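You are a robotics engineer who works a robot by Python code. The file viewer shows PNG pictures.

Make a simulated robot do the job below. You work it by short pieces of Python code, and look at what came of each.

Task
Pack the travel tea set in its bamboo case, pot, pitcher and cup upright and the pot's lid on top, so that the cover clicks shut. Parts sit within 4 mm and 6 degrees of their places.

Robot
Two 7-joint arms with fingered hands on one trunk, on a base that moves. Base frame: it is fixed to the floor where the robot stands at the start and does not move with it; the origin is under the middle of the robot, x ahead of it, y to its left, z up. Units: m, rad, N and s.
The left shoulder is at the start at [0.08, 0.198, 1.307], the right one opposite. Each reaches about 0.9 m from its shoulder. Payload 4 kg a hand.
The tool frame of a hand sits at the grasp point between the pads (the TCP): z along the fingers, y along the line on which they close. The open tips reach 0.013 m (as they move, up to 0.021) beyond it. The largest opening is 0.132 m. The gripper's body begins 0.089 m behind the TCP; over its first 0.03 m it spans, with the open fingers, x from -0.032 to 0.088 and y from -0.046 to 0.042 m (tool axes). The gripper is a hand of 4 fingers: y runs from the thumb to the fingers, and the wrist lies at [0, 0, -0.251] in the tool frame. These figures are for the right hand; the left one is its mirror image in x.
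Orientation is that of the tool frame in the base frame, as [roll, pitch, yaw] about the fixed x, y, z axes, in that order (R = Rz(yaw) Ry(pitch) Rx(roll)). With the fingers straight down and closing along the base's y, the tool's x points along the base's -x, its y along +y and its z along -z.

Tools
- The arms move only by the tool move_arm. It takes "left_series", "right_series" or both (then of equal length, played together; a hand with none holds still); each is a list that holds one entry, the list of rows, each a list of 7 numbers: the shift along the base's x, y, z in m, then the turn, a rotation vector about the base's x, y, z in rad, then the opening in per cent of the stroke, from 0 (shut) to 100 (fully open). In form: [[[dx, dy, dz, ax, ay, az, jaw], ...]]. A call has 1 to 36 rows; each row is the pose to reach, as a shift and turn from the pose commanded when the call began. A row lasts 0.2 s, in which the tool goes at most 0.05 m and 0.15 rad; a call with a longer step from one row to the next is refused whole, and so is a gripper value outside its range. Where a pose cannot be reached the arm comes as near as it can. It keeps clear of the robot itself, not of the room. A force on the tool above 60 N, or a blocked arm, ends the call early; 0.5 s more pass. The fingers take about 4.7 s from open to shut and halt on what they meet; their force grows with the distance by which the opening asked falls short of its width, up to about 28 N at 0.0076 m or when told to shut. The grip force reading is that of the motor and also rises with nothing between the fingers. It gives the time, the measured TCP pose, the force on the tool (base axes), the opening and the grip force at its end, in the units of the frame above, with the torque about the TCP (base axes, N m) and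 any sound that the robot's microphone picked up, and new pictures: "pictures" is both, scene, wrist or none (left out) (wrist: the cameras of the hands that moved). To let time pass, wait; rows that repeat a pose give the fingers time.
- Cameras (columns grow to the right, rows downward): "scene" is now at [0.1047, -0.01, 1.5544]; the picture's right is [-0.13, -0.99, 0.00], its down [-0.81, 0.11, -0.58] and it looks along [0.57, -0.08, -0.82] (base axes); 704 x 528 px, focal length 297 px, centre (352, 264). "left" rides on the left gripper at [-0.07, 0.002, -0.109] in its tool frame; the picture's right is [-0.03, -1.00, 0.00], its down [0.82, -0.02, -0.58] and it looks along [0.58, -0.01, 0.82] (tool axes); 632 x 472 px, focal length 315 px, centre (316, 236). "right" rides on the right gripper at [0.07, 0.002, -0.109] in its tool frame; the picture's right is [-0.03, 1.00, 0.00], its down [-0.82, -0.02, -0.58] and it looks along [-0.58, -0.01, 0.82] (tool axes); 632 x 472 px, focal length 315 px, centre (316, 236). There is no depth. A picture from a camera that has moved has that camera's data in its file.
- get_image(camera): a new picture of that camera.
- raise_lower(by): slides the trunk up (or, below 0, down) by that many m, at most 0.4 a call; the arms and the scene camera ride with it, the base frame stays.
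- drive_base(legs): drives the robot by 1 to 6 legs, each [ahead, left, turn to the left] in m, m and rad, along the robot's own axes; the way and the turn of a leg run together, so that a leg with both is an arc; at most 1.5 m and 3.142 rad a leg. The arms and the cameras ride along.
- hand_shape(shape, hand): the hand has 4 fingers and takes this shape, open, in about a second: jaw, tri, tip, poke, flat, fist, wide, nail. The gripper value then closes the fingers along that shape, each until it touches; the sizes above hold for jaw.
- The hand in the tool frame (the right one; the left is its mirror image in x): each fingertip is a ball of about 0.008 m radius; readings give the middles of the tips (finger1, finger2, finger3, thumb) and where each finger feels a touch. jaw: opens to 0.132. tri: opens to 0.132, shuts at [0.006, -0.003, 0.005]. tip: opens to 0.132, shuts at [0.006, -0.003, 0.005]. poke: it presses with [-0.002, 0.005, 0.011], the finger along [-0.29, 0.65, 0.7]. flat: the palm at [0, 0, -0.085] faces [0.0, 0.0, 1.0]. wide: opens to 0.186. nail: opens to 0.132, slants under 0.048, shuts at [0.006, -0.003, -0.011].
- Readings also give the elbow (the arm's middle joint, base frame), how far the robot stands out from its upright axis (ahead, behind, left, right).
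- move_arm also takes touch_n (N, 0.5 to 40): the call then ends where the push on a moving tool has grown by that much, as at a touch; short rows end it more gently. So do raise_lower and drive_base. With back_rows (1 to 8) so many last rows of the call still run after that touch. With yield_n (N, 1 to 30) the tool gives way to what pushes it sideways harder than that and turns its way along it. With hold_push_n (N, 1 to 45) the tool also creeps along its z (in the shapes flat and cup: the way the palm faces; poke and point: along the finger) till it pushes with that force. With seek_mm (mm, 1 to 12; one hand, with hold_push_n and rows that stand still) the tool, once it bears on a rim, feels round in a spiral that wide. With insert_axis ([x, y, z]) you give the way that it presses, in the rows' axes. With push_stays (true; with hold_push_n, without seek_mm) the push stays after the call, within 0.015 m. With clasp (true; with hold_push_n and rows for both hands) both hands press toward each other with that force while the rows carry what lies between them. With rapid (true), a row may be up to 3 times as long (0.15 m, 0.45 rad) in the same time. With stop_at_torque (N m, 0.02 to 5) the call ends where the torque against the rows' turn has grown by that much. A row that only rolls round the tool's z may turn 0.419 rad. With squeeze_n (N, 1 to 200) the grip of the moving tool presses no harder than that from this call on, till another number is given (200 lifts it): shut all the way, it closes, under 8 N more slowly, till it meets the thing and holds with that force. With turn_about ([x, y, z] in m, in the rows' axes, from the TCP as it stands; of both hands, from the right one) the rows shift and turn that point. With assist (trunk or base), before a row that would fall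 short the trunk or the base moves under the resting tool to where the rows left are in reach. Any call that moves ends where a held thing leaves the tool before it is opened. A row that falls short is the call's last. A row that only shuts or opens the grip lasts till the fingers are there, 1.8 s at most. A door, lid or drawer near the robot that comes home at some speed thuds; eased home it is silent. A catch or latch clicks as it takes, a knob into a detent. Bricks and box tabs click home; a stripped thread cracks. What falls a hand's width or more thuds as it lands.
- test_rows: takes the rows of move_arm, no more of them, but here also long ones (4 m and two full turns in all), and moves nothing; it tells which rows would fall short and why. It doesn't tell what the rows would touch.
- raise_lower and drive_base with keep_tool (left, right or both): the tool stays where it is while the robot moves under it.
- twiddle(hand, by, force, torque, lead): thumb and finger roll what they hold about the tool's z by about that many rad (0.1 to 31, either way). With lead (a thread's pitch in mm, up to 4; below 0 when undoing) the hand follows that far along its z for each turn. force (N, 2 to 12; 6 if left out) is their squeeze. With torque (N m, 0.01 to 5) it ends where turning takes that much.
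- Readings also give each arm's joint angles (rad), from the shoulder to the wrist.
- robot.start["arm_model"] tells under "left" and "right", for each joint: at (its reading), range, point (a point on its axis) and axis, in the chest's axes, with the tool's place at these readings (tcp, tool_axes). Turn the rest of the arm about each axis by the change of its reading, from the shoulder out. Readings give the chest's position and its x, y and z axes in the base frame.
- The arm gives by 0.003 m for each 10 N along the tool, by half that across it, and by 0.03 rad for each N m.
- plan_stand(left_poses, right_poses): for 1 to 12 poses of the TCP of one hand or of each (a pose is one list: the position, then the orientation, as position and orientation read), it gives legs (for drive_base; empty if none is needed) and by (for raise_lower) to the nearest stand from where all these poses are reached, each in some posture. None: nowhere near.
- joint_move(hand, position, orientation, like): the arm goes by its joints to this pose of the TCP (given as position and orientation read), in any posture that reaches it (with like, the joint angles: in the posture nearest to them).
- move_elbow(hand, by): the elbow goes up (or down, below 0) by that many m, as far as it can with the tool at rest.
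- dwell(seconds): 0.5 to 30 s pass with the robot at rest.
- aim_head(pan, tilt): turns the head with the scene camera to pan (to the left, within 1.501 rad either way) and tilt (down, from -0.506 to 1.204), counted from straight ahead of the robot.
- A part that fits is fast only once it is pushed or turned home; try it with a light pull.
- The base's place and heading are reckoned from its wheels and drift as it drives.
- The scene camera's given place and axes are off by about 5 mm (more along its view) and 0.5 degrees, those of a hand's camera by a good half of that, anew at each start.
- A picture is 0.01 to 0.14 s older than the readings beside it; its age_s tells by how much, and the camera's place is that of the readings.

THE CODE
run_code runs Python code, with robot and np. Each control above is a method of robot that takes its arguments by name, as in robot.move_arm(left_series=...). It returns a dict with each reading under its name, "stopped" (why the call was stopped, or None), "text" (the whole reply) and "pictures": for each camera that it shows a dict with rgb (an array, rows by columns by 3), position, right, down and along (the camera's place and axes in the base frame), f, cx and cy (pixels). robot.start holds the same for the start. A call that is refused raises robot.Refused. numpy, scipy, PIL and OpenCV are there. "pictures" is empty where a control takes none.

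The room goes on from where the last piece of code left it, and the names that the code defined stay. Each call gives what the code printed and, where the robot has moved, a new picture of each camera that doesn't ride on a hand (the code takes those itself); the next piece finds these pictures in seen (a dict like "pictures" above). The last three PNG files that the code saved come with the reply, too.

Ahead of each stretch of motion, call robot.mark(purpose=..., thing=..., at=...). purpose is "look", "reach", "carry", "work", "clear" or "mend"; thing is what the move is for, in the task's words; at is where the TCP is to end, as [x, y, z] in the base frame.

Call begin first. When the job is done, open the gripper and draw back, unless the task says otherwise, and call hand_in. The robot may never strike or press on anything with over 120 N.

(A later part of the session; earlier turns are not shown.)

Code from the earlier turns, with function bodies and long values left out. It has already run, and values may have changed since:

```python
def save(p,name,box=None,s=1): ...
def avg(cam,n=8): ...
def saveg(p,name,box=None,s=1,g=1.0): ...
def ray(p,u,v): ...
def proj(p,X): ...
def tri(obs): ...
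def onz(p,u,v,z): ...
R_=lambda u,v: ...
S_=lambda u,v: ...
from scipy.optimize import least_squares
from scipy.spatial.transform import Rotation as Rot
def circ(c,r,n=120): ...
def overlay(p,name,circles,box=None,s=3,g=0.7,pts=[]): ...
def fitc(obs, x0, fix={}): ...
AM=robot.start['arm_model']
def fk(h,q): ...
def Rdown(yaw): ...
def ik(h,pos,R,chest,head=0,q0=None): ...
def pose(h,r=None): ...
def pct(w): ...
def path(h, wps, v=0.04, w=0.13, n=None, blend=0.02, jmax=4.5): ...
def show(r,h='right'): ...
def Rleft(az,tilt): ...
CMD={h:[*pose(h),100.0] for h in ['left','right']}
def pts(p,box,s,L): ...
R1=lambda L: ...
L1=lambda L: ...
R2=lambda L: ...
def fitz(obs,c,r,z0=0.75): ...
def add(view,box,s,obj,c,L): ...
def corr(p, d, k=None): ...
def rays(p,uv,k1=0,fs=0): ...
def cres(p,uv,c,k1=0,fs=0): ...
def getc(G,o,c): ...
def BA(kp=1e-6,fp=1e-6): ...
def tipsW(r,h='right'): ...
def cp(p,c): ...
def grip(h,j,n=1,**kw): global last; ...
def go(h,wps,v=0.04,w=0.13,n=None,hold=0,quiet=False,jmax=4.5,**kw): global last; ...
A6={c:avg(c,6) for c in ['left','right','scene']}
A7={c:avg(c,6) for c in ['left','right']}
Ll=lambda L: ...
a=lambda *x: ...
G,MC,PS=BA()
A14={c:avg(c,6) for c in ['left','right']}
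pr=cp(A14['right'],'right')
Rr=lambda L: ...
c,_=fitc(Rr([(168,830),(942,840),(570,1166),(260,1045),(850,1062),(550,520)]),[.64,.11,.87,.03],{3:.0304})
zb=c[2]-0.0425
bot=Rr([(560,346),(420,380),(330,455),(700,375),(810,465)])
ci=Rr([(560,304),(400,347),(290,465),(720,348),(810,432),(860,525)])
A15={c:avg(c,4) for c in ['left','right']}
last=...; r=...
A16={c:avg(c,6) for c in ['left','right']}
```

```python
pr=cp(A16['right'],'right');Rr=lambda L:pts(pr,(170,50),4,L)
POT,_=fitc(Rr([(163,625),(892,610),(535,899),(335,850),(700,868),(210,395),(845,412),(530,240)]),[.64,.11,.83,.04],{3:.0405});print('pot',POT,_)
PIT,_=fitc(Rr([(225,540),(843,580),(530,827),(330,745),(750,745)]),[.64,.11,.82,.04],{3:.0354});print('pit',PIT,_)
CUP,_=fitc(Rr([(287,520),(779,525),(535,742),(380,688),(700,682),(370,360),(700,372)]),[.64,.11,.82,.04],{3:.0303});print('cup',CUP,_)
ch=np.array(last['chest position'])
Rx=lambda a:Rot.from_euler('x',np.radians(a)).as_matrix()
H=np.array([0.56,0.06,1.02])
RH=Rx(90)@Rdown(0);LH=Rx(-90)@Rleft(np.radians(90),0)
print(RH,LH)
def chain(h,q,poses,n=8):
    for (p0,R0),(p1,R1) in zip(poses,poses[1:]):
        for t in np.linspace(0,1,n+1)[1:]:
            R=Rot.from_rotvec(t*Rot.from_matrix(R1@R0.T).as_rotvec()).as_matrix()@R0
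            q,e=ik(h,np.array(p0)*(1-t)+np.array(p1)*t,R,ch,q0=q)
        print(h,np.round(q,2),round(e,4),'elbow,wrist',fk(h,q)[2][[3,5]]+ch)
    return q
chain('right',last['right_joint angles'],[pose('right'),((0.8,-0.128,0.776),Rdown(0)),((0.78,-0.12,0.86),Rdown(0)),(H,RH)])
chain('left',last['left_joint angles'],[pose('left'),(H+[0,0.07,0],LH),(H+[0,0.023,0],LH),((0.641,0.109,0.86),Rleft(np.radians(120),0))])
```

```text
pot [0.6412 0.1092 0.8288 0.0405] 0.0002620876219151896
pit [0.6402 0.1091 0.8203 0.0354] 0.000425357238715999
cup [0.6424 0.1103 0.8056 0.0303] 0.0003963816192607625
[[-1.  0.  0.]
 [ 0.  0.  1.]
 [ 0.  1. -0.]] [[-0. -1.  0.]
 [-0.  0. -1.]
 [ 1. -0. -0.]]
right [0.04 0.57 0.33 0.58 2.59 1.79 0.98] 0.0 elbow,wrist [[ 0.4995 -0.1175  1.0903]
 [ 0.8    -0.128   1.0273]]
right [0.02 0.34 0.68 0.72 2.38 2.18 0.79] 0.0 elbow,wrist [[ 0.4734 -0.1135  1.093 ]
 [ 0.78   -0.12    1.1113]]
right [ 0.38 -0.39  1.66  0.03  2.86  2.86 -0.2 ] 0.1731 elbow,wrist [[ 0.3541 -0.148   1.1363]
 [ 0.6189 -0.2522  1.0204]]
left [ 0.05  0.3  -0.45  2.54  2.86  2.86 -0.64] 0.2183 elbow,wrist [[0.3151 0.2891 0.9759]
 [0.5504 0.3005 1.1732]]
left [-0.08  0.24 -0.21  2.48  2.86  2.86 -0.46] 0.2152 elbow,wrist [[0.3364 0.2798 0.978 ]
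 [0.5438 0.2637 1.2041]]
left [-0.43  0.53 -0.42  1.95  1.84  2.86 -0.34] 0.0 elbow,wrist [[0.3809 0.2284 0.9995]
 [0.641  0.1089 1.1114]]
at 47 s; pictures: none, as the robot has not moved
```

```python
import time
def mkfk(h):
    m=AM[h];ax=np.array(m['axis']);ax/=np.linalg.norm(ax,axis=1)[:,None];P=np.array(m['point']);at=np.array(m['at'])
    K=np.array([[[0,-a[2],a[1]],[a[2],0,-a[0]],[-a[1],a[0],0]] for a in ax]);K2=K@K;tcp=np.array(m['tcp']);TA=np.array(m['tool_axes']).T
    def f(q):
        d=q-at;Rs=np.eye(3)+np.sin(d)[:,None,None]*K+(1-np.cos(d))[:,None,None]*K2
        R=np.eye(3);t=np.zeros(3);pts=np.zeros((7,3))
        for i in range(7):
            pts[i]=R@P[i]+t;R=R@Rs[i];t=pts[i]-R@P[i]
        return R@tcp+t,R@TA,pts
    return f
FK={h:mkfk(h) for h in AM}
def fk(h,q): return FK[h](np.asarray(q,float))
qR0=np.array([0.02,0.2,0.8,0.8,2.3,2.3,0.79]);qL0=np.array(last['left_joint angles']);qL1=np.array([-0.43,-0.2,1.0,1.1,2.25,2.35,-0.3])
loR,hiR=np.array(AM['right']['range']).T
def cost(x):
    qR=np.r_[x[:6],0];qL=np.r_[x[6:],0]
    pR,RR,ptR=fk('right',qR);pL,RL_,ptL=fk('left',qL)
    pR=pR+ch;pL=pL+ch;ptR=ptR+ch;ptL=ptL+ch
    pen=[max(0,0.95-ptR[5,2]),max(0,1.02-ptL[5,2]),max(0,0.95-pR[2]),max(0,0.95-ptR[3,2]),max(0,0.48-pR[0]),max(0,ptR[3,1]+0.07)*(ptR[3,0]<0.36),max(0,0.25-ptL[3,1])*(ptL[3,0]<0.36)]
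    w=np.array([1.5,1,1,1,.7,.7])
    return np.r_[100*(pR+0.0235*RR[:,2]-pL),30*(RR[:,2]+RL_[:,2]),60*np.array(pen),w*(x[:6]-qR0[:6]),.7*w*(x[6:]-qL0[:6]),.7*w*(x[6:]-qL1[:6])]
rng=np.random.default_rng(0);sol=[];t0=time.time()
lo=np.r_[loR[:6],loR[:6]]+0.12;hi=np.r_[hiR[:6],hiR[:6]]-0.12
while time.time()-t0<25:
    x0=np.r_[qR0[:6],qL0[:6]];x0=x0+rng.normal(0,.3,12)
    x0[[4,5]]=rng.uniform(-2.7,2.7,2)
    if rng.random()<.5:x0[[10,11]]=rng.uniform(-2.7,2.7,2)
    s=least_squares(cost,np.clip(x0,lo+.01,hi-.01),bounds=(lo,hi),max_nfev=80);sol.append((s.cost,s.x))
sol.sort(key=lambda s:s[0]);seenc=[]
for c,x in sol:
    if any(np.abs(x-y).max()<.4 for y in seenc):continue
    seenc.append(x);pR,RR,ptR=fk('right',np.r_[x[:6],0]);pL,RL_,ptL=fk('left',np.r_[x[6:],0])
    print(round(c,2),np.round(x,2),'\n   H',pR+ch,'n',RR[:,2],'wR',ptR[5]+ch,'wL',ptL[5]+ch,'err',np.linalg.norm(RR[:,2]+RL_[:,2]).round(3))
    if len(seenc)>7:break
```

```text
4.33 [ 0.04 -0.02  0.5   1.02 -1.55  2.25 -0.17 -0.23  1.36  1.38  2.74  2.74] 
   H [0.626  0.0446 1.1331] n [-0.1431  0.6695  0.7289] wR [ 0.6619 -0.1236  0.95  ] wL [0.5861 0.2286 1.3327] err 0.003
4.43 [-0.29  0.47  1.41  0.42  2.74  2.74  0.18 -0.02  0.54  1.2  -1.26  1.8 ] 
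   H [0.6892 0.1862 1.23  ] n [-0.0846  0.6378 -0.7656] wR [0.7104 0.0259 1.4224] wL [0.6651 0.3608 1.0197] err 0.002
5.41 [-0.29  1.5   0.19  0.15  2.74  2.74  0.18 -0.03  0.35  1.46  2.74 -1.28] 
   H [0.7543 0.2093 1.2185] n [-0.4223  0.5362 -0.7308] wR [0.8604 0.0746 1.4022] wL [0.6363 0.3561 1.0198] err 0.007
7.13 [ 0.29  0.27  0.43  1.5   2.74 -1.36 -0.37  1.43  0.74  0.15  2.74  2.74] 
   H [ 0.7166 -0.0766  1.3854] n [0.1268 0.6363 0.761 ] wR [ 0.6847 -0.2365  1.1942] wL [0.7492 0.0969 1.5939] err 0.01
8.77 [ 0.48  0.74  0.79  1.63 -1.89  2.57 -0.39 -0.75  1.3   2.1   1.51 -1.09] 
   H [ 0.4785 -0.0283  1.4201] n [-0.208   0.8964 -0.3914] wR [ 0.5307 -0.2535  1.5184] wL [0.4217 0.2178 1.3115] err 0.003
9.96 [ 0.37  0.66  1.12  1.53  2.72 -2.13  0.13  0.09  1.23  1.82  2.17 -1.62] 
   H [0.4795 0.0481 1.4978] n [-0.0131  0.9768 -0.214 ] wR [ 0.4828 -0.1974  1.5516] wL [0.4759 0.3162 1.4381] err 0.003
9.96 [-0.09 -0.    1.32  1.6   2.02 -1.79  0.49  0.44  0.95  1.59 -1.79  2.12] 
   H [0.5365 0.1675 1.4374] n [0.0344 0.9974 0.0625] wR [ 0.5278 -0.0832  1.4217] wL [0.5456 0.4416 1.4538] err 0.003
10.03 [ 0.48  0.55  1.18  1.64 -1.96  2.21  0.03 -0.12  1.26  1.74 -1.81  1.61] 
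   H [0.4789 0.032  1.4635] n [ 0.1345  0.9524 -0.2734] wR [ 0.4451 -0.2073  1.5322] wL [0.5163 0.2942 1.3877] err 0.002
at 47 s; pictures: none, as the robot has not moved
```

```python
def cost2(x):
    c=cost(x);ptR=fk('right',np.r_[x[:6],0])[2]+ch
    return np.r_[c,60*max(0,0.975-ptR[5,2])]
hi2=hi.copy();hi2[10]=2.66;hi2[11]=2.62
s=least_squares(cost2,np.clip(sol[0][1],lo+.01,hi2-.01),bounds=(lo,hi2));x=s.x
pR,RR,ptR=fk('right',np.r_[x[:6],0]);pL_,RL_,ptL=fk('left',np.r_[x[6:],0])
H=pR+ch;nH=RR[:,2];print(np.round(x,2),H,nH,ptR[[3,5]]+ch,ptL[[3,5]]+ch)
def align(a,b):
    v=np.cross(a,b);return Rot.from_rotvec(v/np.linalg.norm(v)*np.arctan2(np.linalg.norm(v),a@b)).as_matrix()
LH=align(CMD['left'][1][:,2],-nH)@CMD['left'][1];print(LH)
rows,_=path('left',[(H+0.075*nH,LH,pct(0.1)),(H+0.0235*nH,None,None)]);print(len(rows));print(robot.test_rows(left_series=[rows])['text'])
chain('left',last['left_joint angles'],[pose('left'),(H+0.075*nH,LH),(H+0.0235*nH,LH),((0.641,0.109,0.86),Rleft(np.radians(134),0))])
for q7 in np.arange(-2.5,2.6,.5):
    R=fk('right',np.r_[x[:6],q7])[1];print(q7,'camera side',R[:,0],'y.y',round(R[:,1]@LH[:,1],2))
qH=x[:6].copy()
```

```text
[ 0.09  0.11  0.56  1.14 -1.58  2.34 -0.32 -0.25  1.54  1.49  2.66  2.62] [0.6146 0.0166 1.2309] [-0.3751  0.6695  0.6411] [[ 0.4054 -0.123   1.0315]
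 [ 0.7089 -0.1517  1.0698]] [[0.3781 0.2451 1.1328]
 [0.5112 0.2006 1.4061]]
[[ 0.4972 -0.7823  0.3751]
 [-0.4384 -0.5996 -0.6695]
 [ 0.7487  0.1684 -0.6411]]
14
left hand would fall short: row 10, 11 (row 10: joint 3, 6 at its end (1 is at the shoulder); short by 0.031 m and 0.035 rad; another posture of the arm reaches the last pose; with assist the robot looks for a place from which the rows are in reach)
left fingertips at the last pose, as now bent (base frame): [[0.54, -0.008, 1.242], [0.557, -0.023, 1.269], [0.673, 0.066, 1.245], [0.655, 0.081, 1.218]]
left [-0.21 -0.27  1.66  1.48  2.57  2.86  0.27] 0.0052 elbow,wrist [[0.379  0.2599 1.1507]
 [0.4927 0.2358 1.4351]]
left [-0.32 -0.17  1.45  1.55  2.59  2.72  0.39] 0.0 elbow,wrist [[0.3895 0.2413 1.1281]
 [0.5115 0.2006 1.4072]]
left [-0.43 -0.17  1.02  1.01  2.25  2.37  0.31] 0.0 elbow,wrist [[0.3659 0.2352 1.0582]
 [0.641  0.109  1.1114]]
-2.5 camera side [0.8823 0.0458 0.4685] y.y -0.77
-2.0 camera side [0.9106 0.3956 0.1197] y.y -0.37
-1.5 camera side [ 0.7159  0.6486 -0.2584] y.y 0.12
-1.0 camera side [ 0.346   0.7428 -0.5732] y.y 0.58
-0.5 camera side [-0.1087  0.6551 -0.7477] y.y 0.9
0.0 camera side [-0.5367  0.407  -0.7391] y.y 1.0
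0.5 camera side [-0.8333  0.0593 -0.5496] y.y 0.85
1.0 camera side [-0.926  -0.3029 -0.2255] y.y 0.5
1.5 camera side [-0.7919 -0.591   0.1538] y.y 0.02
2.0 camera side [-0.4639 -0.7344  0.4955] y.y -0.46
2.5 camera side [-0.0223 -0.6979  0.7158] y.y -0.83
at 47 s; pictures: scene
```

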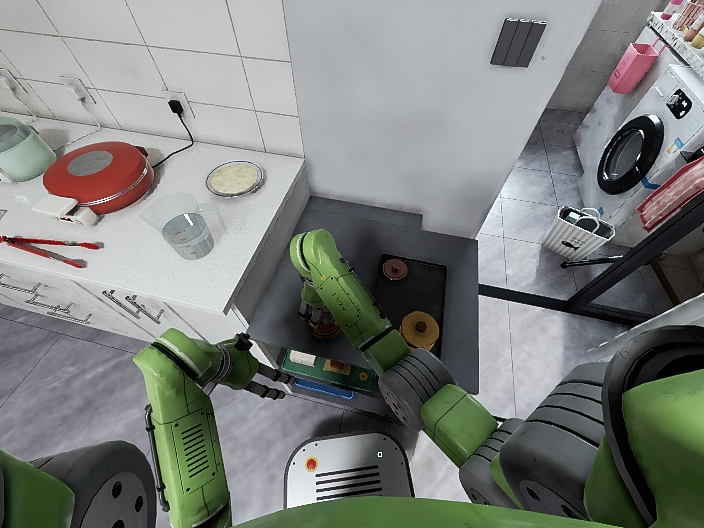

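```python
def solveH(dz,m5,m6,backL,backR,zmin=0.965):
    c0=ch+[0,0,dz]
    def c(x):
        Q=[np.r_[x[6*i:6*i+6],0] for i in range(4)]
        (pR,RR,ptR),(pL,RL_,ptL),(pR2,RR2,ptR2),(pL2,RL2,ptL2)=[fk(h,q) for h,q in zip(['right','left']*2,Q)]
        n=RR[:,2];w=np.array([1.5,1,1,1,.7,.7])
        pen=[max(0,zmin-ptR2[5,2]-c0[2]),max(0,0.48-pR[0]-c0[0])]
        return np.r_[200*(pR+0.0235*n-pL),60*(n+RL_[:,2]),200*(pR-backR*n-pR2),60*(n-RR2[:,2]),200*(pL+backL*n-pL2),60*(n+RL2[:,2]),100*np.array(pen),w*(x[:6]-qR0[:6]),.7*w*(x[6:12]-qL0[:6]),.7*w*(x[6:12]-qL1[:6]),.3*(x[12:]-x[:12])]
    l=np.tile(loR[:6]+.1,4);h=np.tile(hiR[:6]-.1,4);h[[10,22]]=m5;h[[11,23]]=m6
    s=least_squares(c,np.clip(np.tile(sol[0][1],2),l+.01,h-.01),bounds=(l,h),max_nfev=300);x=s.x
    pR,RR,ptR=fk('right',np.r_[x[:6],0])
    print((dz,m5,m6,backL,backR),round(s.cost,2),'H',pR+c0,'n',RR[:,2],'wR',ptR[5]+c0,'res',np.abs(s.fun[:18]).max().round(3));print(np.round(x.reshape(4,6),2))
    return x
X1=solveH(0,2.74,2.76,0.045,0)
X2=solveH(0,2.74,2.74,0,0.045)
X3=solveH(0,2.78,2.78,0.045,0)
```

```text
(0, 2.74, 2.76, 0.045, 0) 4.39 H [0.6483 0.0108 1.1472] n [-0.1363  0.675   0.7251] wR [ 0.6825 -0.1588  0.965 ] res 0.031
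[[ 0.12  0.06  0.48  0.99 -1.58  2.29]
 [-0.25  0.01  1.18  1.38  2.71  2.76]
 [ 0.12  0.06  0.48  0.99 -1.58  2.29]
 [-0.17 -0.14  1.56  1.1   2.74  2.76]]
(0, 2.74, 2.74, 0, 0.045) 4.35 H [0.6296 0.0394 1.1716] n [-0.2141  0.6839  0.6975] wR [ 0.6834 -0.1325  0.9964] res 0.026
[[ 0.05  0.02  0.55  1.06 -1.56  2.24]
 [-0.18 -0.18  1.39  1.42  2.74  2.74]
 [ 0.12  0.13  0.42  0.98 -1.71  2.46]
 [-0.18 -0.18  1.39  1.42  2.74  2.74]]
(0, 2.78, 2.78, 0.045, 0) 4.35 H [0.6472 0.0265 1.1435] n [-0.1239  0.6929  0.7103] wR [ 0.6783 -0.1476  0.965 ] res 0.027
[[ 0.09  0.03  0.51  0.99 -1.57  2.24]
 [-0.19 -0.01  1.16  1.4   2.75  2.78]
 [ 0.09  0.03  0.51  0.99 -1.57  2.24]
 [-0.11 -0.17  1.56  1.11  2.78  2.78]]
at 47 s; pictures: none, as the robot has not moved
```

```python
qH=X1[:6].copy();pR,RR,_=fk('right',np.r_[qH,0]);H=pR+ch;nH=RR[:,2]
LH=align(CMD['left'][1][:,2],-nH)@CMD['left'][1]
rows,_=path('left',[(H+0.068*nH,LH,pct(0.1)),(H+0.0235*nH,None,None)]);t=robot.test_rows(left_series=[rows])['text'];print(t)
assert t.startswith('every')
robot.mark(purpose='clear',thing='cup',at=[0.65,0.095,0.88])
r=go('right',[((0.6415,0.1086,0.862),None,None),((0.65,0.095,0.88),None,None)],v=0.025,quiet=True)
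robot.mark(purpose='reach',thing="pot's lid",at=[0.80,-0.128,0.777])
last=r=robot.hand_shape(shape='tri',hand='right');show(r);CMD['right'][2]=100
YL=np.radians(10)
r=go('right',[((0.803,-0.126,0.85),Rdown(YL),pct(0.065)),((0.803,-0.126,0.81),None,pct(0.045))],v=0.035)
A17={c:avg(c,6) for c in ['left','right']};r17=r
overlay(cp(A17['right'],'right'),'r.png',[getc(G,'lid',k) for k in 'odk'],s=2,g=0.7)
overlay(cp(A17['left'],'left'),'l.png',[],box=(230,280,350,420),s=8,g=0.6)
```

```text
left hand would fall short: row 6, 7, 8, 9, 10, 11, 12, 13 (row 6: the arm would meet the other arm; short by 0.01 m and 0.017 rad; another posture of the arm reaches the last pose; with assist the robot looks for a place from which the rows are in reach)
left fingertips at the last pose, as now bent (base frame): [[0.575, -0.005, 1.175], [0.597, -0.024, 1.197], [0.714, 0.052, 1.148], [0.692, 0.071, 1.126]]
Traceback (most recent call last):
  File "code40", line 5, in <module>
    assert t.startswith('every')
           ~~~~~~~~~~~~^^^^^^^^^
AssertionError
at 47 s; pictures: scene
```

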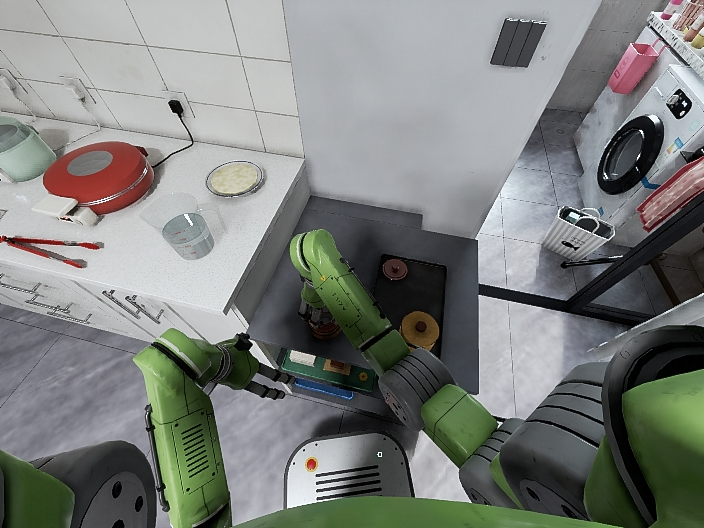

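```python
YL=np.radians(10)
qa,e=ik('right',(0.785,-0.13,0.88),Rdown(YL),ch,q0=qR0);print(qa,e)
qb=np.r_[qH,1.5]
def jpath(qa,qb,N):
    out=[]
    for t in np.linspace(0,1,N+1)[1:]:
        q=qa+(qb-qa)*t;q[5]-=0.8*np.sin(np.pi*t)
        p,R,pt=fk('right',q);out.append((p+ch,R,pt[5]+ch))
    return out
JP=jpath(qa,qb,16)
for p,R,w in JP: print(p,R[:,2],w)
print('turn',sum(Rot.from_matrix(b[1]@a[1].T).magnitude() for a,b in zip(JP,JP[1:])), 'y.y',JP[-1][1][:,1]@LH[:,1])
def torows(h,L):
    p0,R0,_=CMD[h];rows=[];prev=np.zeros(3)
    for p,R,j in L:
        v=Rot.from_matrix(R@R0.T).as_rotvec();a=np.linalg.norm(v)
        if a>1e-6:
            v2=v*(a-2*np.pi)/a
            if np.linalg.norm(v2-prev)<np.linalg.norm(v-prev): v=v2
        prev=v;rows.append([*map(float,np.array(p)-p0),*map(float,v),float(j)])
    return rows
Lr=[((0.65,0.095,0.88),CMD['right'][1],15),((0.803,-0.126,0.85),Rdown(YL),15),((0.803,-0.126,0.775),Rdown(YL),15),((0.785,-0.13,0.88),Rdown(YL),15)]+[(p,R,15) for p,R,w in JP]
Ll_=[(CMD['left'][0],CMD['left'][1],75)]*len(Lr)+[(H+d*nH,LH,j) for d,j in [(0.068,75),(0.045,75),(0.035,75),(0.0235,75),(0.02,52)]]
Lr+=[Lr[-1]]*5
print(robot.test_rows(right_series=[torows('right',Lr)],left_series=[torows('left',Ll_)])['text'])
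```

```text
[0.0398 0.3589 0.7317 0.6835 2.3531 2.2191 0.5679] 2.254244190486784e-06
[ 0.7947 -0.2153  0.883 ] [ 0.056  -0.3301 -0.9423] [ 0.7807 -0.1324  1.1198]
[ 0.8007 -0.2898  0.9123] [ 0.0981 -0.6175 -0.7805] [ 0.7761 -0.1347  1.1084]
[ 0.8041 -0.3452  0.9605] [ 0.1312 -0.8291 -0.5435] [ 0.7711 -0.1369  1.0971]
[ 0.8059 -0.3778  1.0186] [ 0.1591 -0.9502 -0.2681] [ 0.7659 -0.1391  1.086 ]
[ 0.8066 -0.3882  1.0779] [ 0.184  -0.9829  0.0115] [ 0.7604 -0.1412  1.075 ]
[ 0.8062 -0.3796  1.132 ] [ 0.2055 -0.9406  0.2702] [ 0.7546 -0.1432  1.0641]
[ 0.8042 -0.3565  1.1774] [ 0.2215 -0.8411  0.4935] [ 0.7486 -0.1451  1.0534]
[ 0.7998 -0.323   1.2127] [ 0.2292 -0.7003  0.676 ] [ 0.7422 -0.147   1.0429]
[ 0.7924 -0.2822  1.2377] [ 0.2261 -0.5308  0.8168] [ 0.7356 -0.1488  1.0325]
[ 0.7815 -0.2365  1.2524] [ 0.2101 -0.342   0.9159] [ 0.7288 -0.1505  1.0222]
[ 0.7668 -0.1879  1.2568] [ 0.18   -0.142   0.9734] [ 0.7217 -0.1521  1.0122]
[ 0.7483 -0.1388  1.2509] [0.1358 0.0595 0.989 ] [ 0.7143 -0.1537  1.0024]
[ 0.7263 -0.0919  1.2351] [0.0783 0.2517 0.9646] [ 0.7067 -0.1551  0.9927]
[ 0.7014 -0.0501  1.2109] [0.0105 0.4233 0.906 ] [ 0.6988 -0.1564  0.9833]
[ 0.6749 -0.0156  1.1807] [-0.063   0.5655  0.8223] [ 0.6908 -0.1577  0.974 ]
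[0.6482 0.0107 1.1472] [-0.1363  0.675   0.7251] [ 0.6825 -0.1588  0.965 ]
turn 3.8256754275730516 y.y -0.06190592846204248
every row is in reach
left fingertips at the last pose, as now bent (base frame): [[0.576, -0.008, 1.172], [0.597, -0.027, 1.194], [0.714, 0.05, 1.146], [0.693, 0.069, 1.124]]
right fingertips at the last pose, as now bent (base frame): [[0.657, -0.014, 1.177], [0.684, 0.006, 1.164], [0.637, 0.042, 1.121], [0.61, 0.023, 1.134]]
at 47 s; pictures: scene
```

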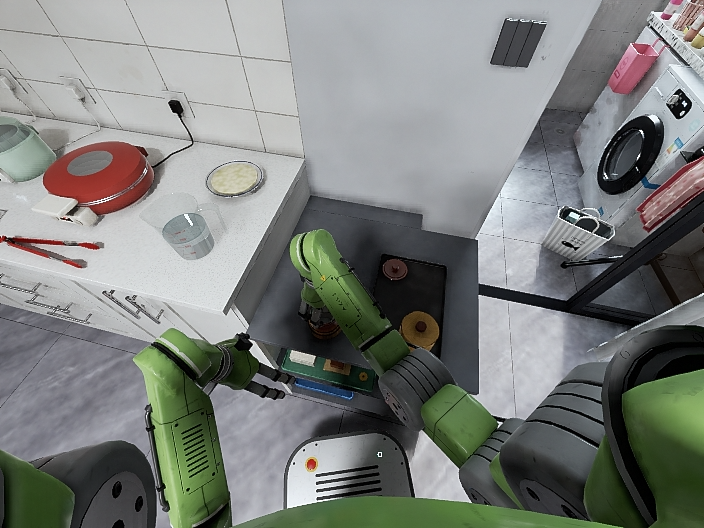

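```python
robot.mark(purpose='clear',thing='cup',at=[0.65,0.095,0.88])
r=go('right',[((0.6415,0.1086,0.862),None,None),((0.65,0.095,0.88),None,None)],v=0.025,quiet=True)
robot.mark(purpose='reach',thing="pot's lid",at=[0.803,-0.126,0.777])
last=r=robot.hand_shape(shape='tri',hand='right');show(r);CMD['right'][2]=100
r=go('right',[((0.803,-0.126,0.85),Rdown(YL),pct(0.065)),((0.803,-0.126,0.81),None,pct(0.045))],v=0.035)
A17={c:avg(c,6) for c in ['left','right']};r17=r
overlay(cp(A17['right'],'right'),'r.png',[getc(G,'lid',k) for k in 'odk'],s=2,g=0.7)
overlay(cp(A17['left'],'left'),'l.png',[],box=(230,280,350,420),s=8,g=0.6)
```

```text
meas-cmd [ 0.0005  0.0014 -0.0015] [ 0.0003  0.0019 -0.0001]
stopped None | t 48.8
  right_position [0.6497, 0.0967, 0.8795]
  right_orientation [-3.142, -0.001, -2.269]
  right_ft_force [0.5, 0.4, 0.0]
  right_moment [-0.02, -0.03, 0.03]
  right_width 0.1239
  right_grasp_force 0.0
  right_shape tri
  right_fingertips [[0.0183, 0.0732, 0.0056], [-0.0182, 0.0729, 0.0051], [-0.0174, -0.0729, 0.0059], [0.0183, -0.0728, 0.0046]]
  right_joint angles [-0.476, -0.093, 1.04, 0.934, 2.231, 2.403, 0.264]
  robot x, y, heading [0.1783, 0.0867, 0.007]
  chest position [0.1755, 0.0885, 1.3073]
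stopped None | t 52.7
  right_position [0.8025, -0.126, 0.81]
  right_orientation [3.14, 0.0, -2.965]
  right_ft_force [-0.5, 0.2, -0.2]
  right_moment [0.0, 0.03, 0.04]
  right_width 0.0443
  right_grasp_force 0.1
  right_shape tri
  right_fingertips [[0.0185, 0.0301, 0.005], [-0.0184, 0.0298, 0.0046], [-0.0181, -0.0305, 0.0055], [0.0171, -0.0294, 0.005]]
  right_joint angles [0.035, 0.522, 0.414, 0.654, 2.517, 1.934, 0.735]
  right joints allow a turn about the tool's z of [2.269, -3.84]
  robot x, y, heading [0.1783, 0.0867, 0.007]
  chest position [0.1753, 0.0872, 1.3083]
  meas-cmd [-0.0005  0.      0.    ] [0.0016 0.0003 0.0021]
at 53 s; pictures: scene, r.png, l.png
```

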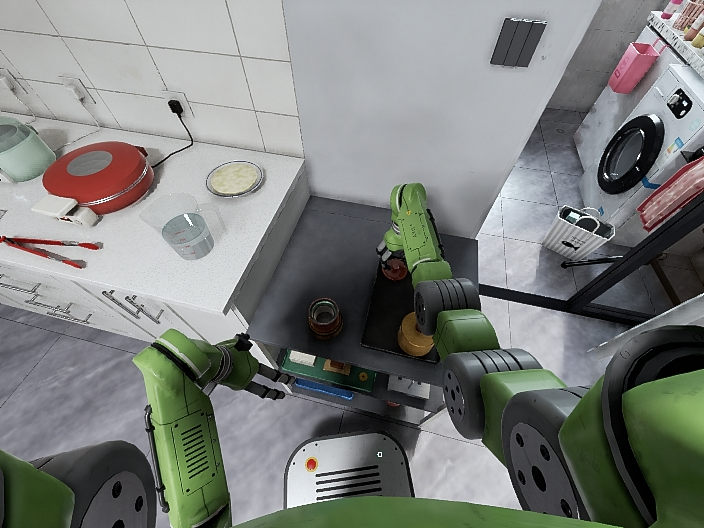

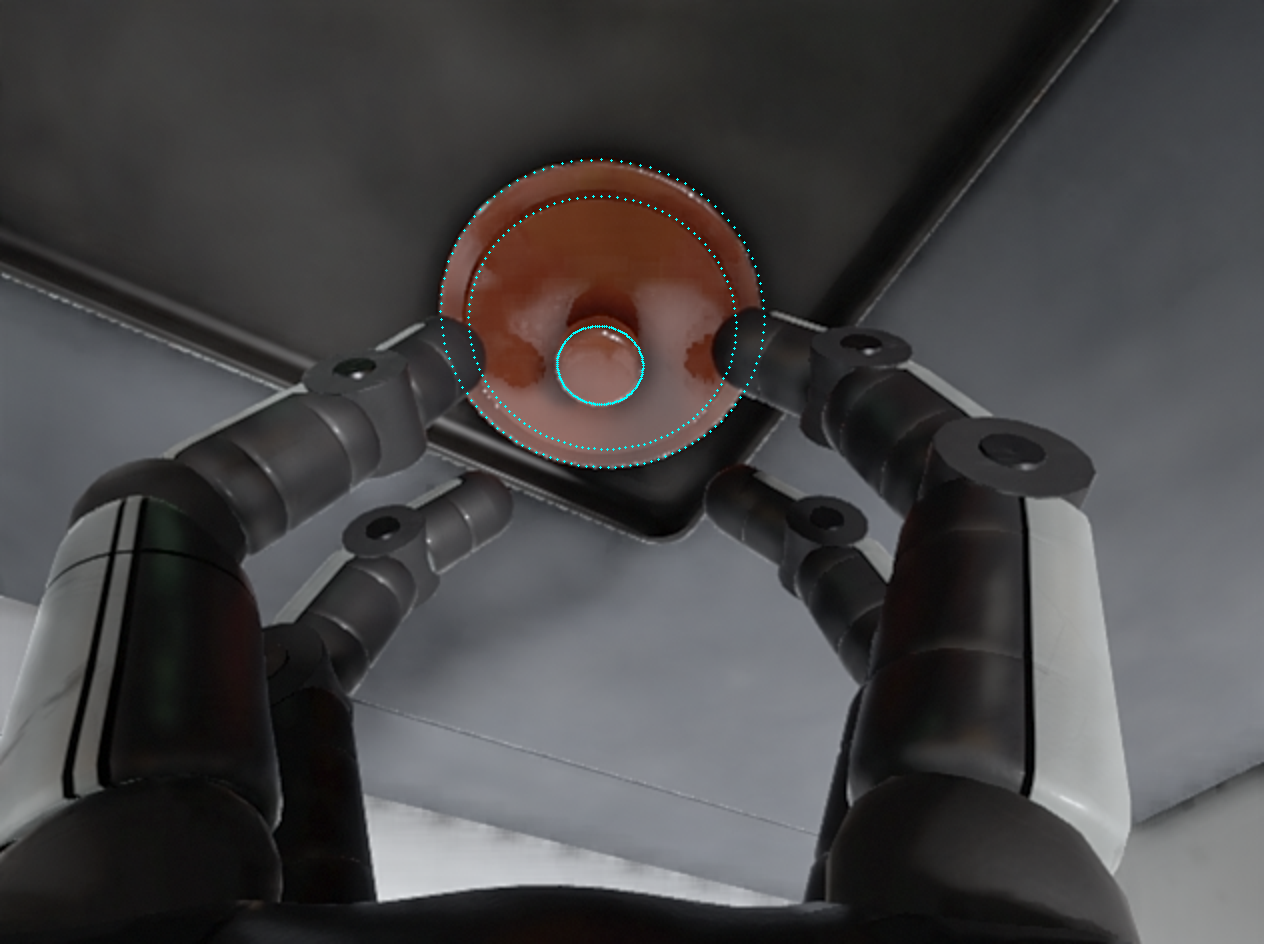

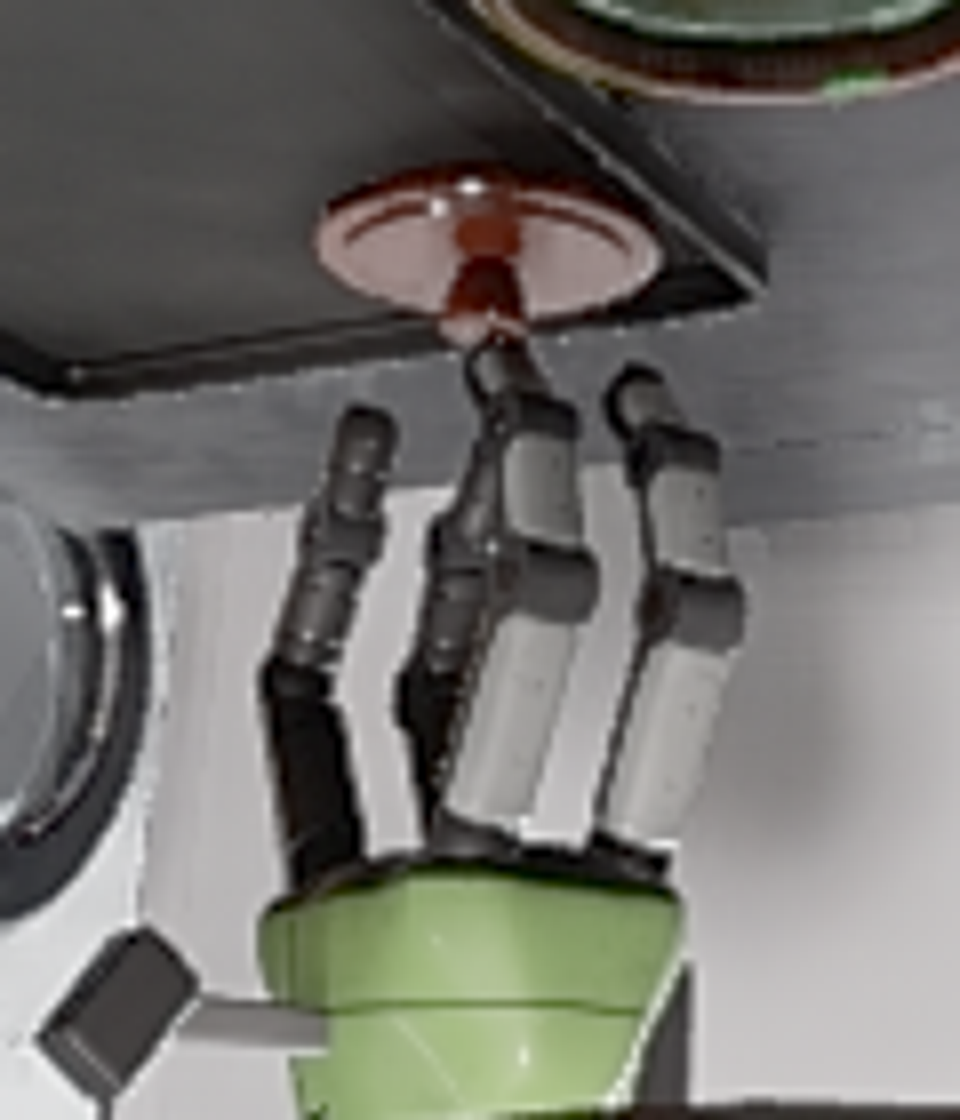

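```python
K=np.array([0.7996,-0.1287]);tg=K+0.018*np.array([np.cos(YL),np.sin(YL)])+[0.0003,0]
robot.mark(purpose='reach',thing="pot's lid",at=[*tg,0.7765])
r=go('right',[((*tg,0.798),None,pct(0.036)),((*tg,0.7765),None,pct(0.032))],v=0.007,touch_n=3)
A18={c:avg(c,6) for c in ['left','right']};r18=r
overlay(cp(A18['right'],'right'),'r.png',[getc(G,'lid',k) for k in 'ok'],box=(170,70,430,290),s=5,g=0.7,pts=tipsW(r))
overlay(cp(A18['left'],'left'),'l.png',[],box=(250,280,350,370),s=10,g=0.6)
```

```text
stopped stopped in row 8 (right hand): the force on the tool changed by as much as was asked; the commanded pose now lies on the row's line, as far along as the tool got | t 55.1
  right_position [0.8181, -0.125, 0.7824]
  right_orientation [3.14, -0.002, -2.965]
  right_ft_force [0.1, 0.0, 0.6]
  right_moment [-0.01, -0.03, -0.02]
  right_width 0.0336
  right_grasp_force 0.1
  right_shape tri
  right_fingertips [[0.0179, 0.025, 0.0049], [-0.0186, 0.0248, 0.0061], [-0.0179, -0.0239, 0.0047], [0.0184, -0.0235, 0.005]]
  right_touch [[0.0195, 0.0235, 0.0147], None, None, None]
  right_joint angles [0.033, 0.689, 0.229, 0.539, 2.604, 1.751, 0.824]
  right joints allow a turn about the tool's z of [2.094, -3.84]
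  robot x, y, heading [0.1783, 0.0867, 0.007]
  chest position [0.178, 0.0876, 1.3074]
  stopped in row 8 (right hand) the force on the tool changed by as much as was asked; the commanded pose now lies on the row's line, as far along as the tool got
  meas-cmd [ 0.0005  0.0006 -0.    ] [0.0012 0.0022 0.0021]
at 55 s; pictures: scene, r.png, l.png
```

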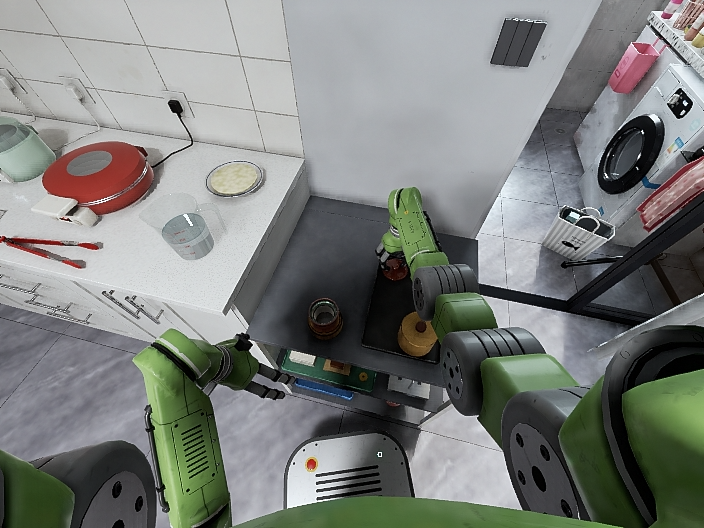

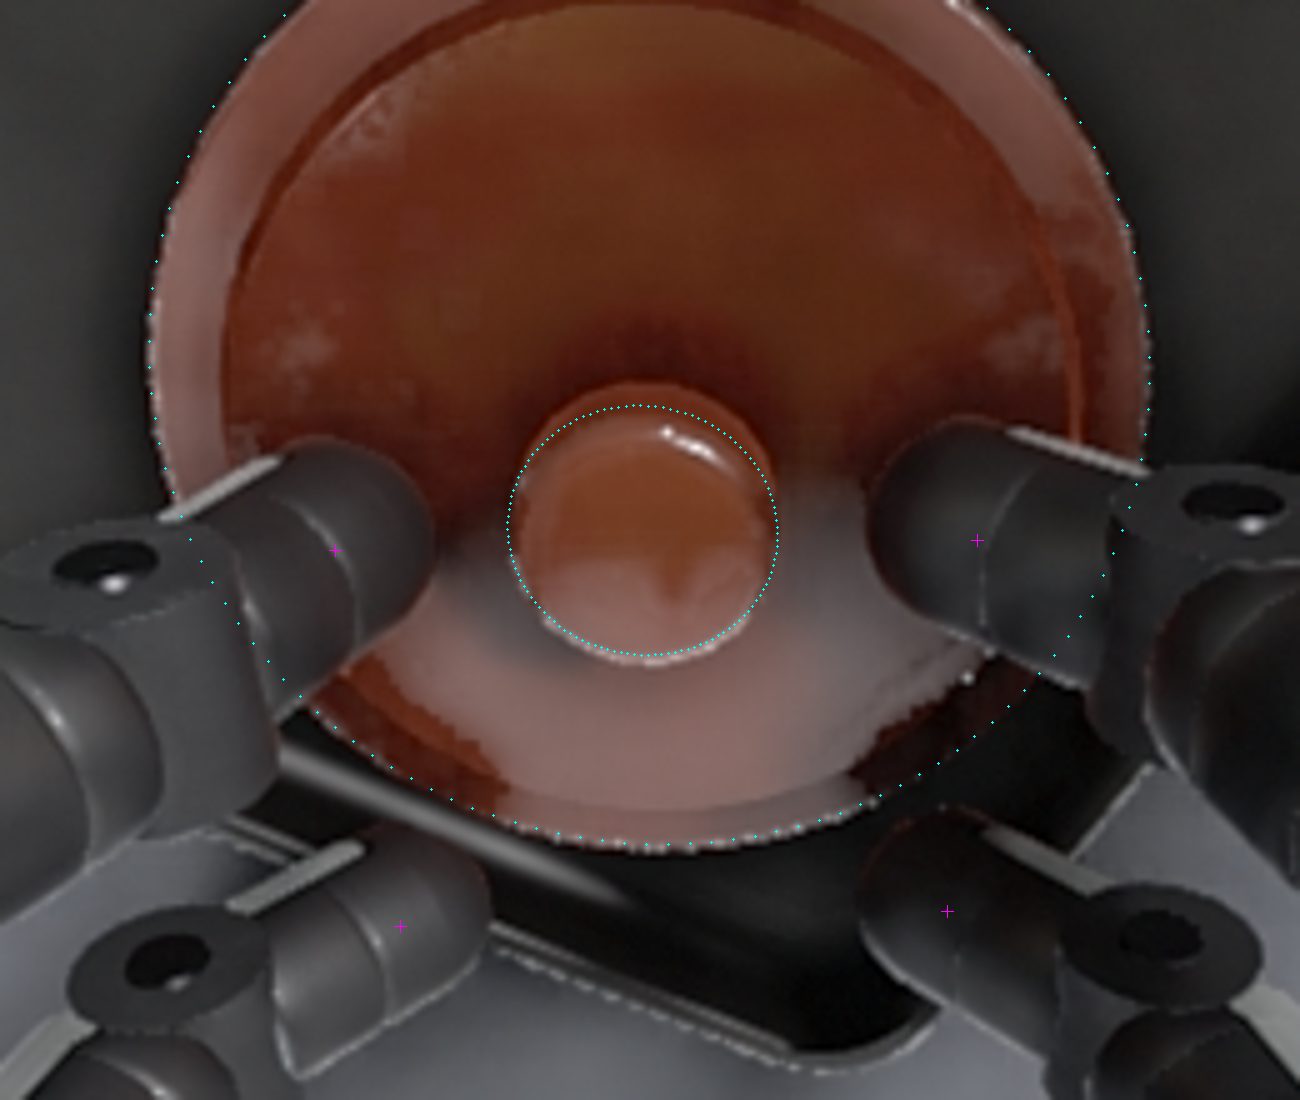

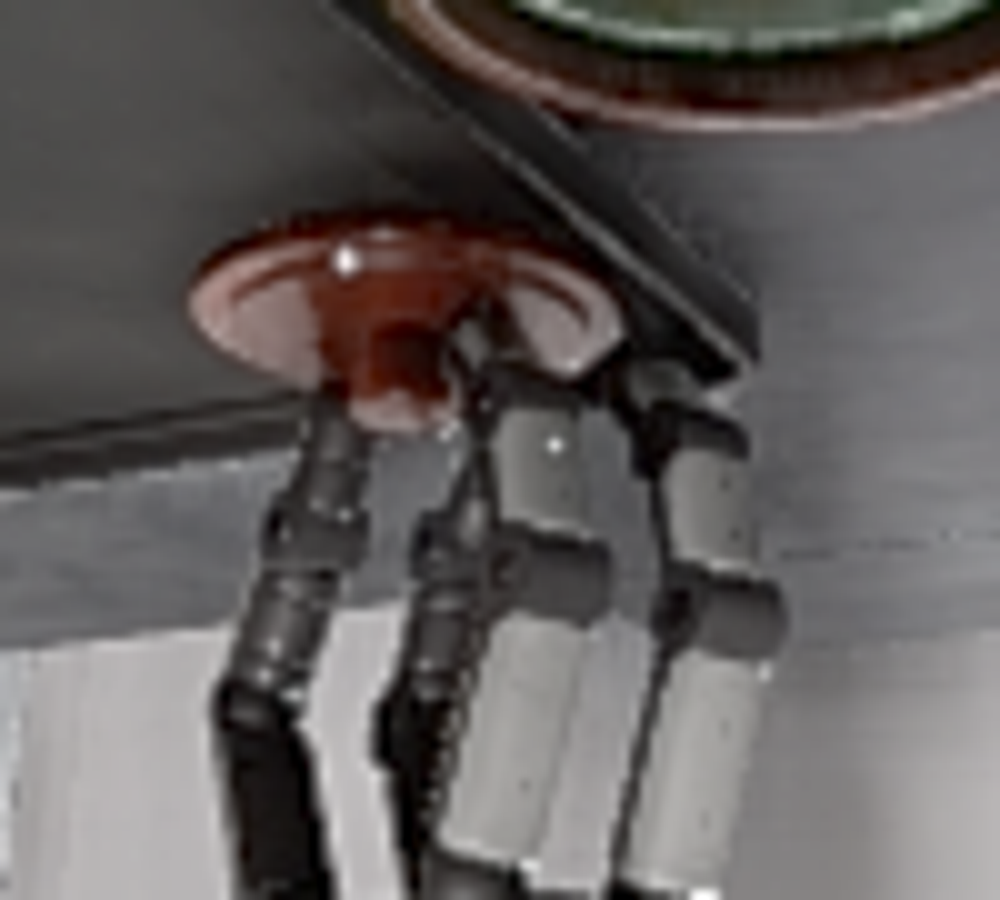

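```python
pr=cp(A18['right'],'right');Rr=lambda L:pts(pr,(170,70),5,L)
c,_=fitc(Rr([(147,350),(1152,350),(660,854),(315,715),(875,803),(190,140),(1120,205)]),[.8,-.13,.76,.04],{3:.0402});print('flange',c,_)
st=Rr([(230,370),(1068,380),(650,3),(650,810),(370,95),(940,100)])
print('step',fitc(st,[.8,-.13,.76,.035],{0:c[0]}),fitc(st,[.8,-.13,.76,.035],{3:.035}))
kn=Rr([(513,540),(780,540),(650,667),(548,622),(745,625)])
print('knob',fitc(kn,[.8,-.13,.78,.01],{0:c[0]}))
print(tipsW(r18))
overlay(pr,'r.png',[c],box=(180,30,420,260),s=5,g=0.55)
```

```text
flange [ 0.7978 -0.1285  0.7647  0.0402] 0.00021316492304096005
step (array([ 0.7978, -0.1282,  0.7677,  0.0332]), np.float64(0.0003461335444250145)) (array([ 0.8004, -0.1281,  0.7614,  0.035 ]), np.float64(0.0003643722569727125))
knob (array([ 0.7978, -0.1282,  0.7831,  0.0095]), np.float64(9.720874575734303e-05))
[[ 0.7961 -0.1035  0.7776]
 [ 0.832  -0.0973  0.7763]
 [ 0.8399 -0.1454  0.7776]
 [ 0.8041 -0.1514  0.7774]]
at 55 s; pictures: r.png
```

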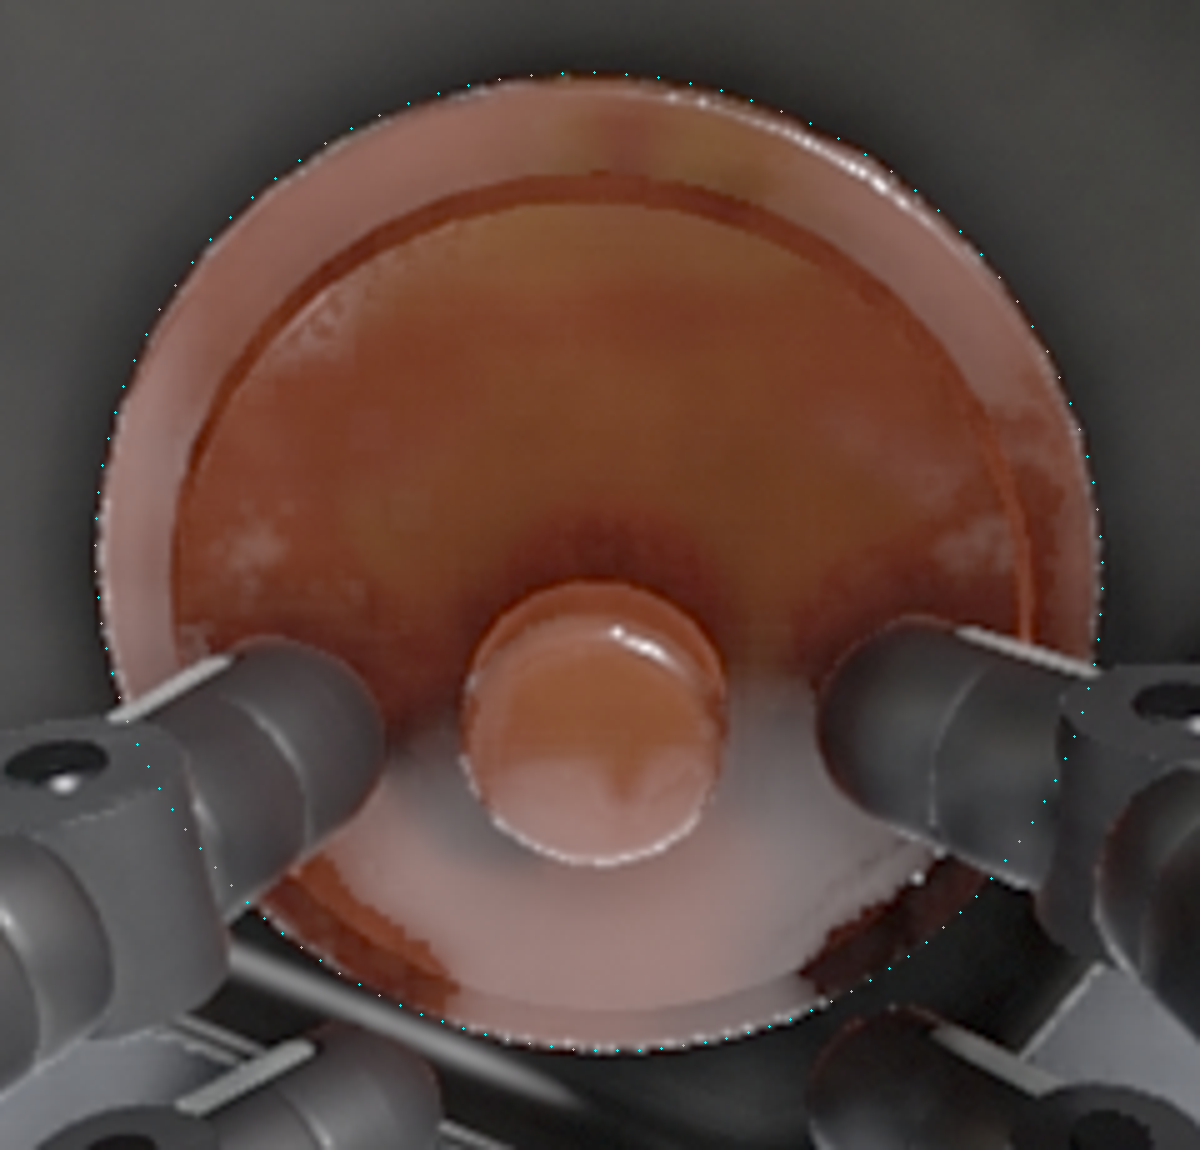

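```python
d=[-0.0017,-0.0006,0.0006]
last=r=robot.move_arm(right_series=[[d+[0,0,0,pct(0.028)],d+[0,0,0,pct(0.008)]]],squeeze_n=12);show(r)
CMD['right'][0]=CMD['right'][0]+d;CMD['right'][2]=pct(0.008)
A19={c:avg(c,4) for c in ['left','right']};r19=r
overlay(cp(A19['right'],'right'),'r.png',[c],box=(170,30,430,290),s=4,g=0.7,pts=tipsW(r))
```

```text
stopped None | t 57.0
  right_position [0.8157, -0.1262, 0.7821]
  right_orientation [3.14, 0.0, -2.965]
  right_ft_force [0.0, 0.2, -0.5]
  right_moment [0.0, -0.01, -0.01]
  right_width 0.0154
  right_grasp_force 11.8
  right_shape tri
  right_fingertips [[0.0187, 0.0127, 0.0042], [-0.0183, 0.0048, 0.0028], [-0.0179, -0.0065, 0.0018], [0.0176, -0.0175, 0.0042]]
  right_touch [[0.0189, 0.0079, 0.0049], None, None, [0.0172, -0.0118, 0.0053]]
  right_joint angles [0.035, 0.67, 0.243, 0.552, 2.599, 1.761, 0.817]
  right joints allow a turn about the tool's z of [2.094, -3.84]
  robot x, y, heading [0.1783, 0.0867, 0.007]
  chest position [0.1775, 0.0877, 1.3074]
at 57 s; pictures: scene, r.png
```

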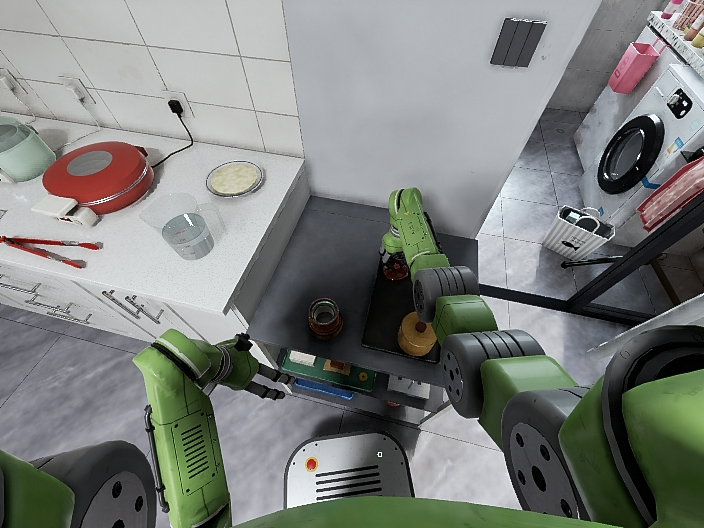

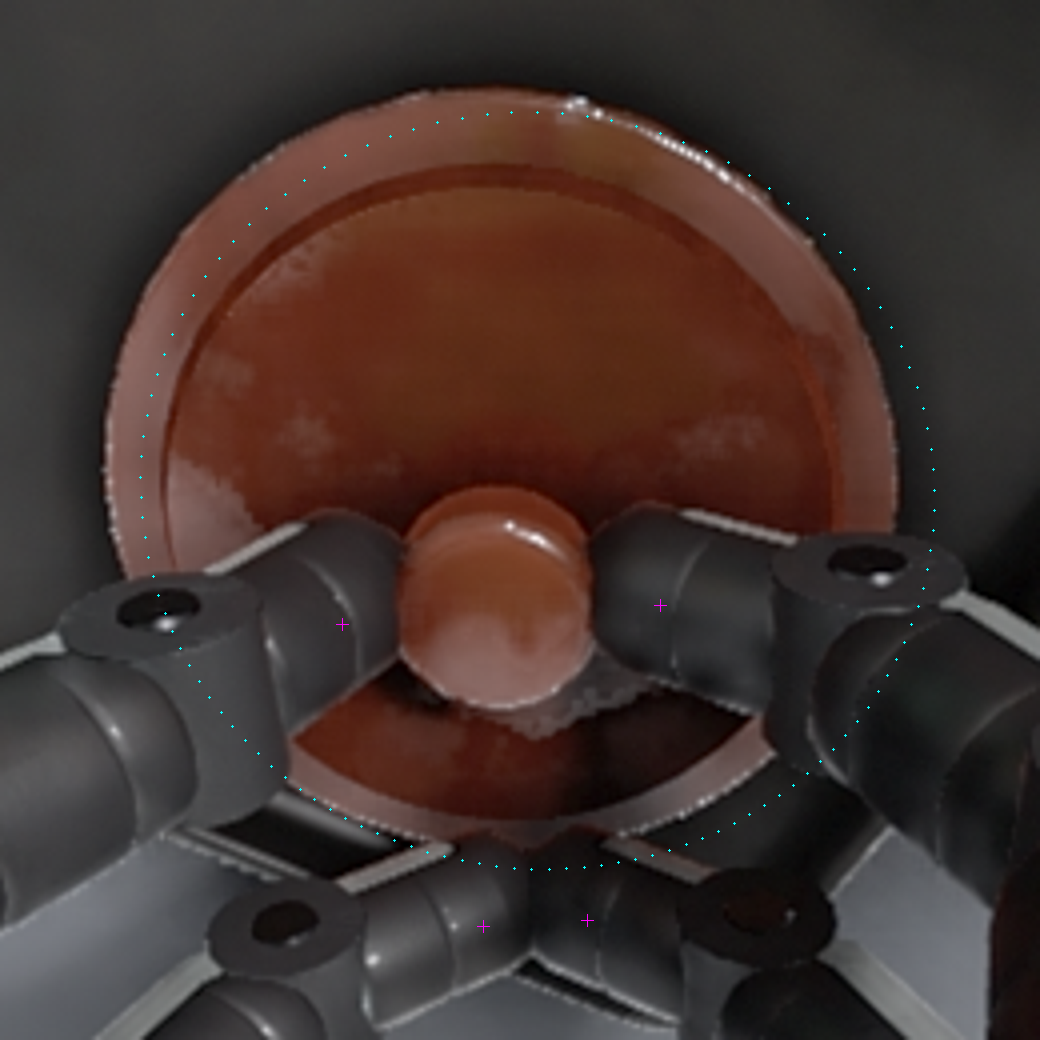

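```python
robot.mark(purpose='carry',thing="pot's lid",at=H.tolist())
p0=CMD['right'][0].copy()
r=go('right',[(p0+[0,0,0.025],None,None),((0.797,-0.13,0.86),None,None)],v=0.016)
A20={c:avg(c,4) for c in ['left','right']};r20=r
overlay(cp(A20['right'],'right'),'r.png',[],box=(170,30,430,290),s=4,g=0.7,pts=tipsW(r))
overlay(cp(A20['left'],'left'),'l.png',[],box=(230,320,330,410),s=10,g=0.6)
```

```text
stopped None | t 59.1
  right_position [0.7971, -0.1301, 0.8588]
  right_orientation [3.14, 0.0, -2.965]
  right_ft_force [0.0, 0.1, -1.1]
  right_moment [0.01, 0.04, 0.01]
  right_width 0.015
  right_grasp_force 12.0
  right_shape tri
  right_fingertips [[0.0187, 0.0127, 0.0042], [-0.0183, 0.0048, 0.0028], [-0.0179, -0.0065, 0.0018], [0.0176, -0.0171, 0.0053]]
  right_touch [[0.0189, 0.0081, 0.005], None, None, [0.0181, -0.0125, 0.0048]]
  right_joint angles [0.042, 0.435, 0.581, 0.716, 2.402, 2.145, 0.611]
  right joints allow a turn about the tool's z of [2.443, -3.665]
  robot x, y, heading [0.1783, 0.0867, 0.007]
  chest position [0.1777, 0.0876, 1.3074]
  meas-cmd [ 0.0001 -0.0001 -0.0012] [0.0016 0.0003 0.0021]
at 59 s; pictures: scene, r.png, l.png
```

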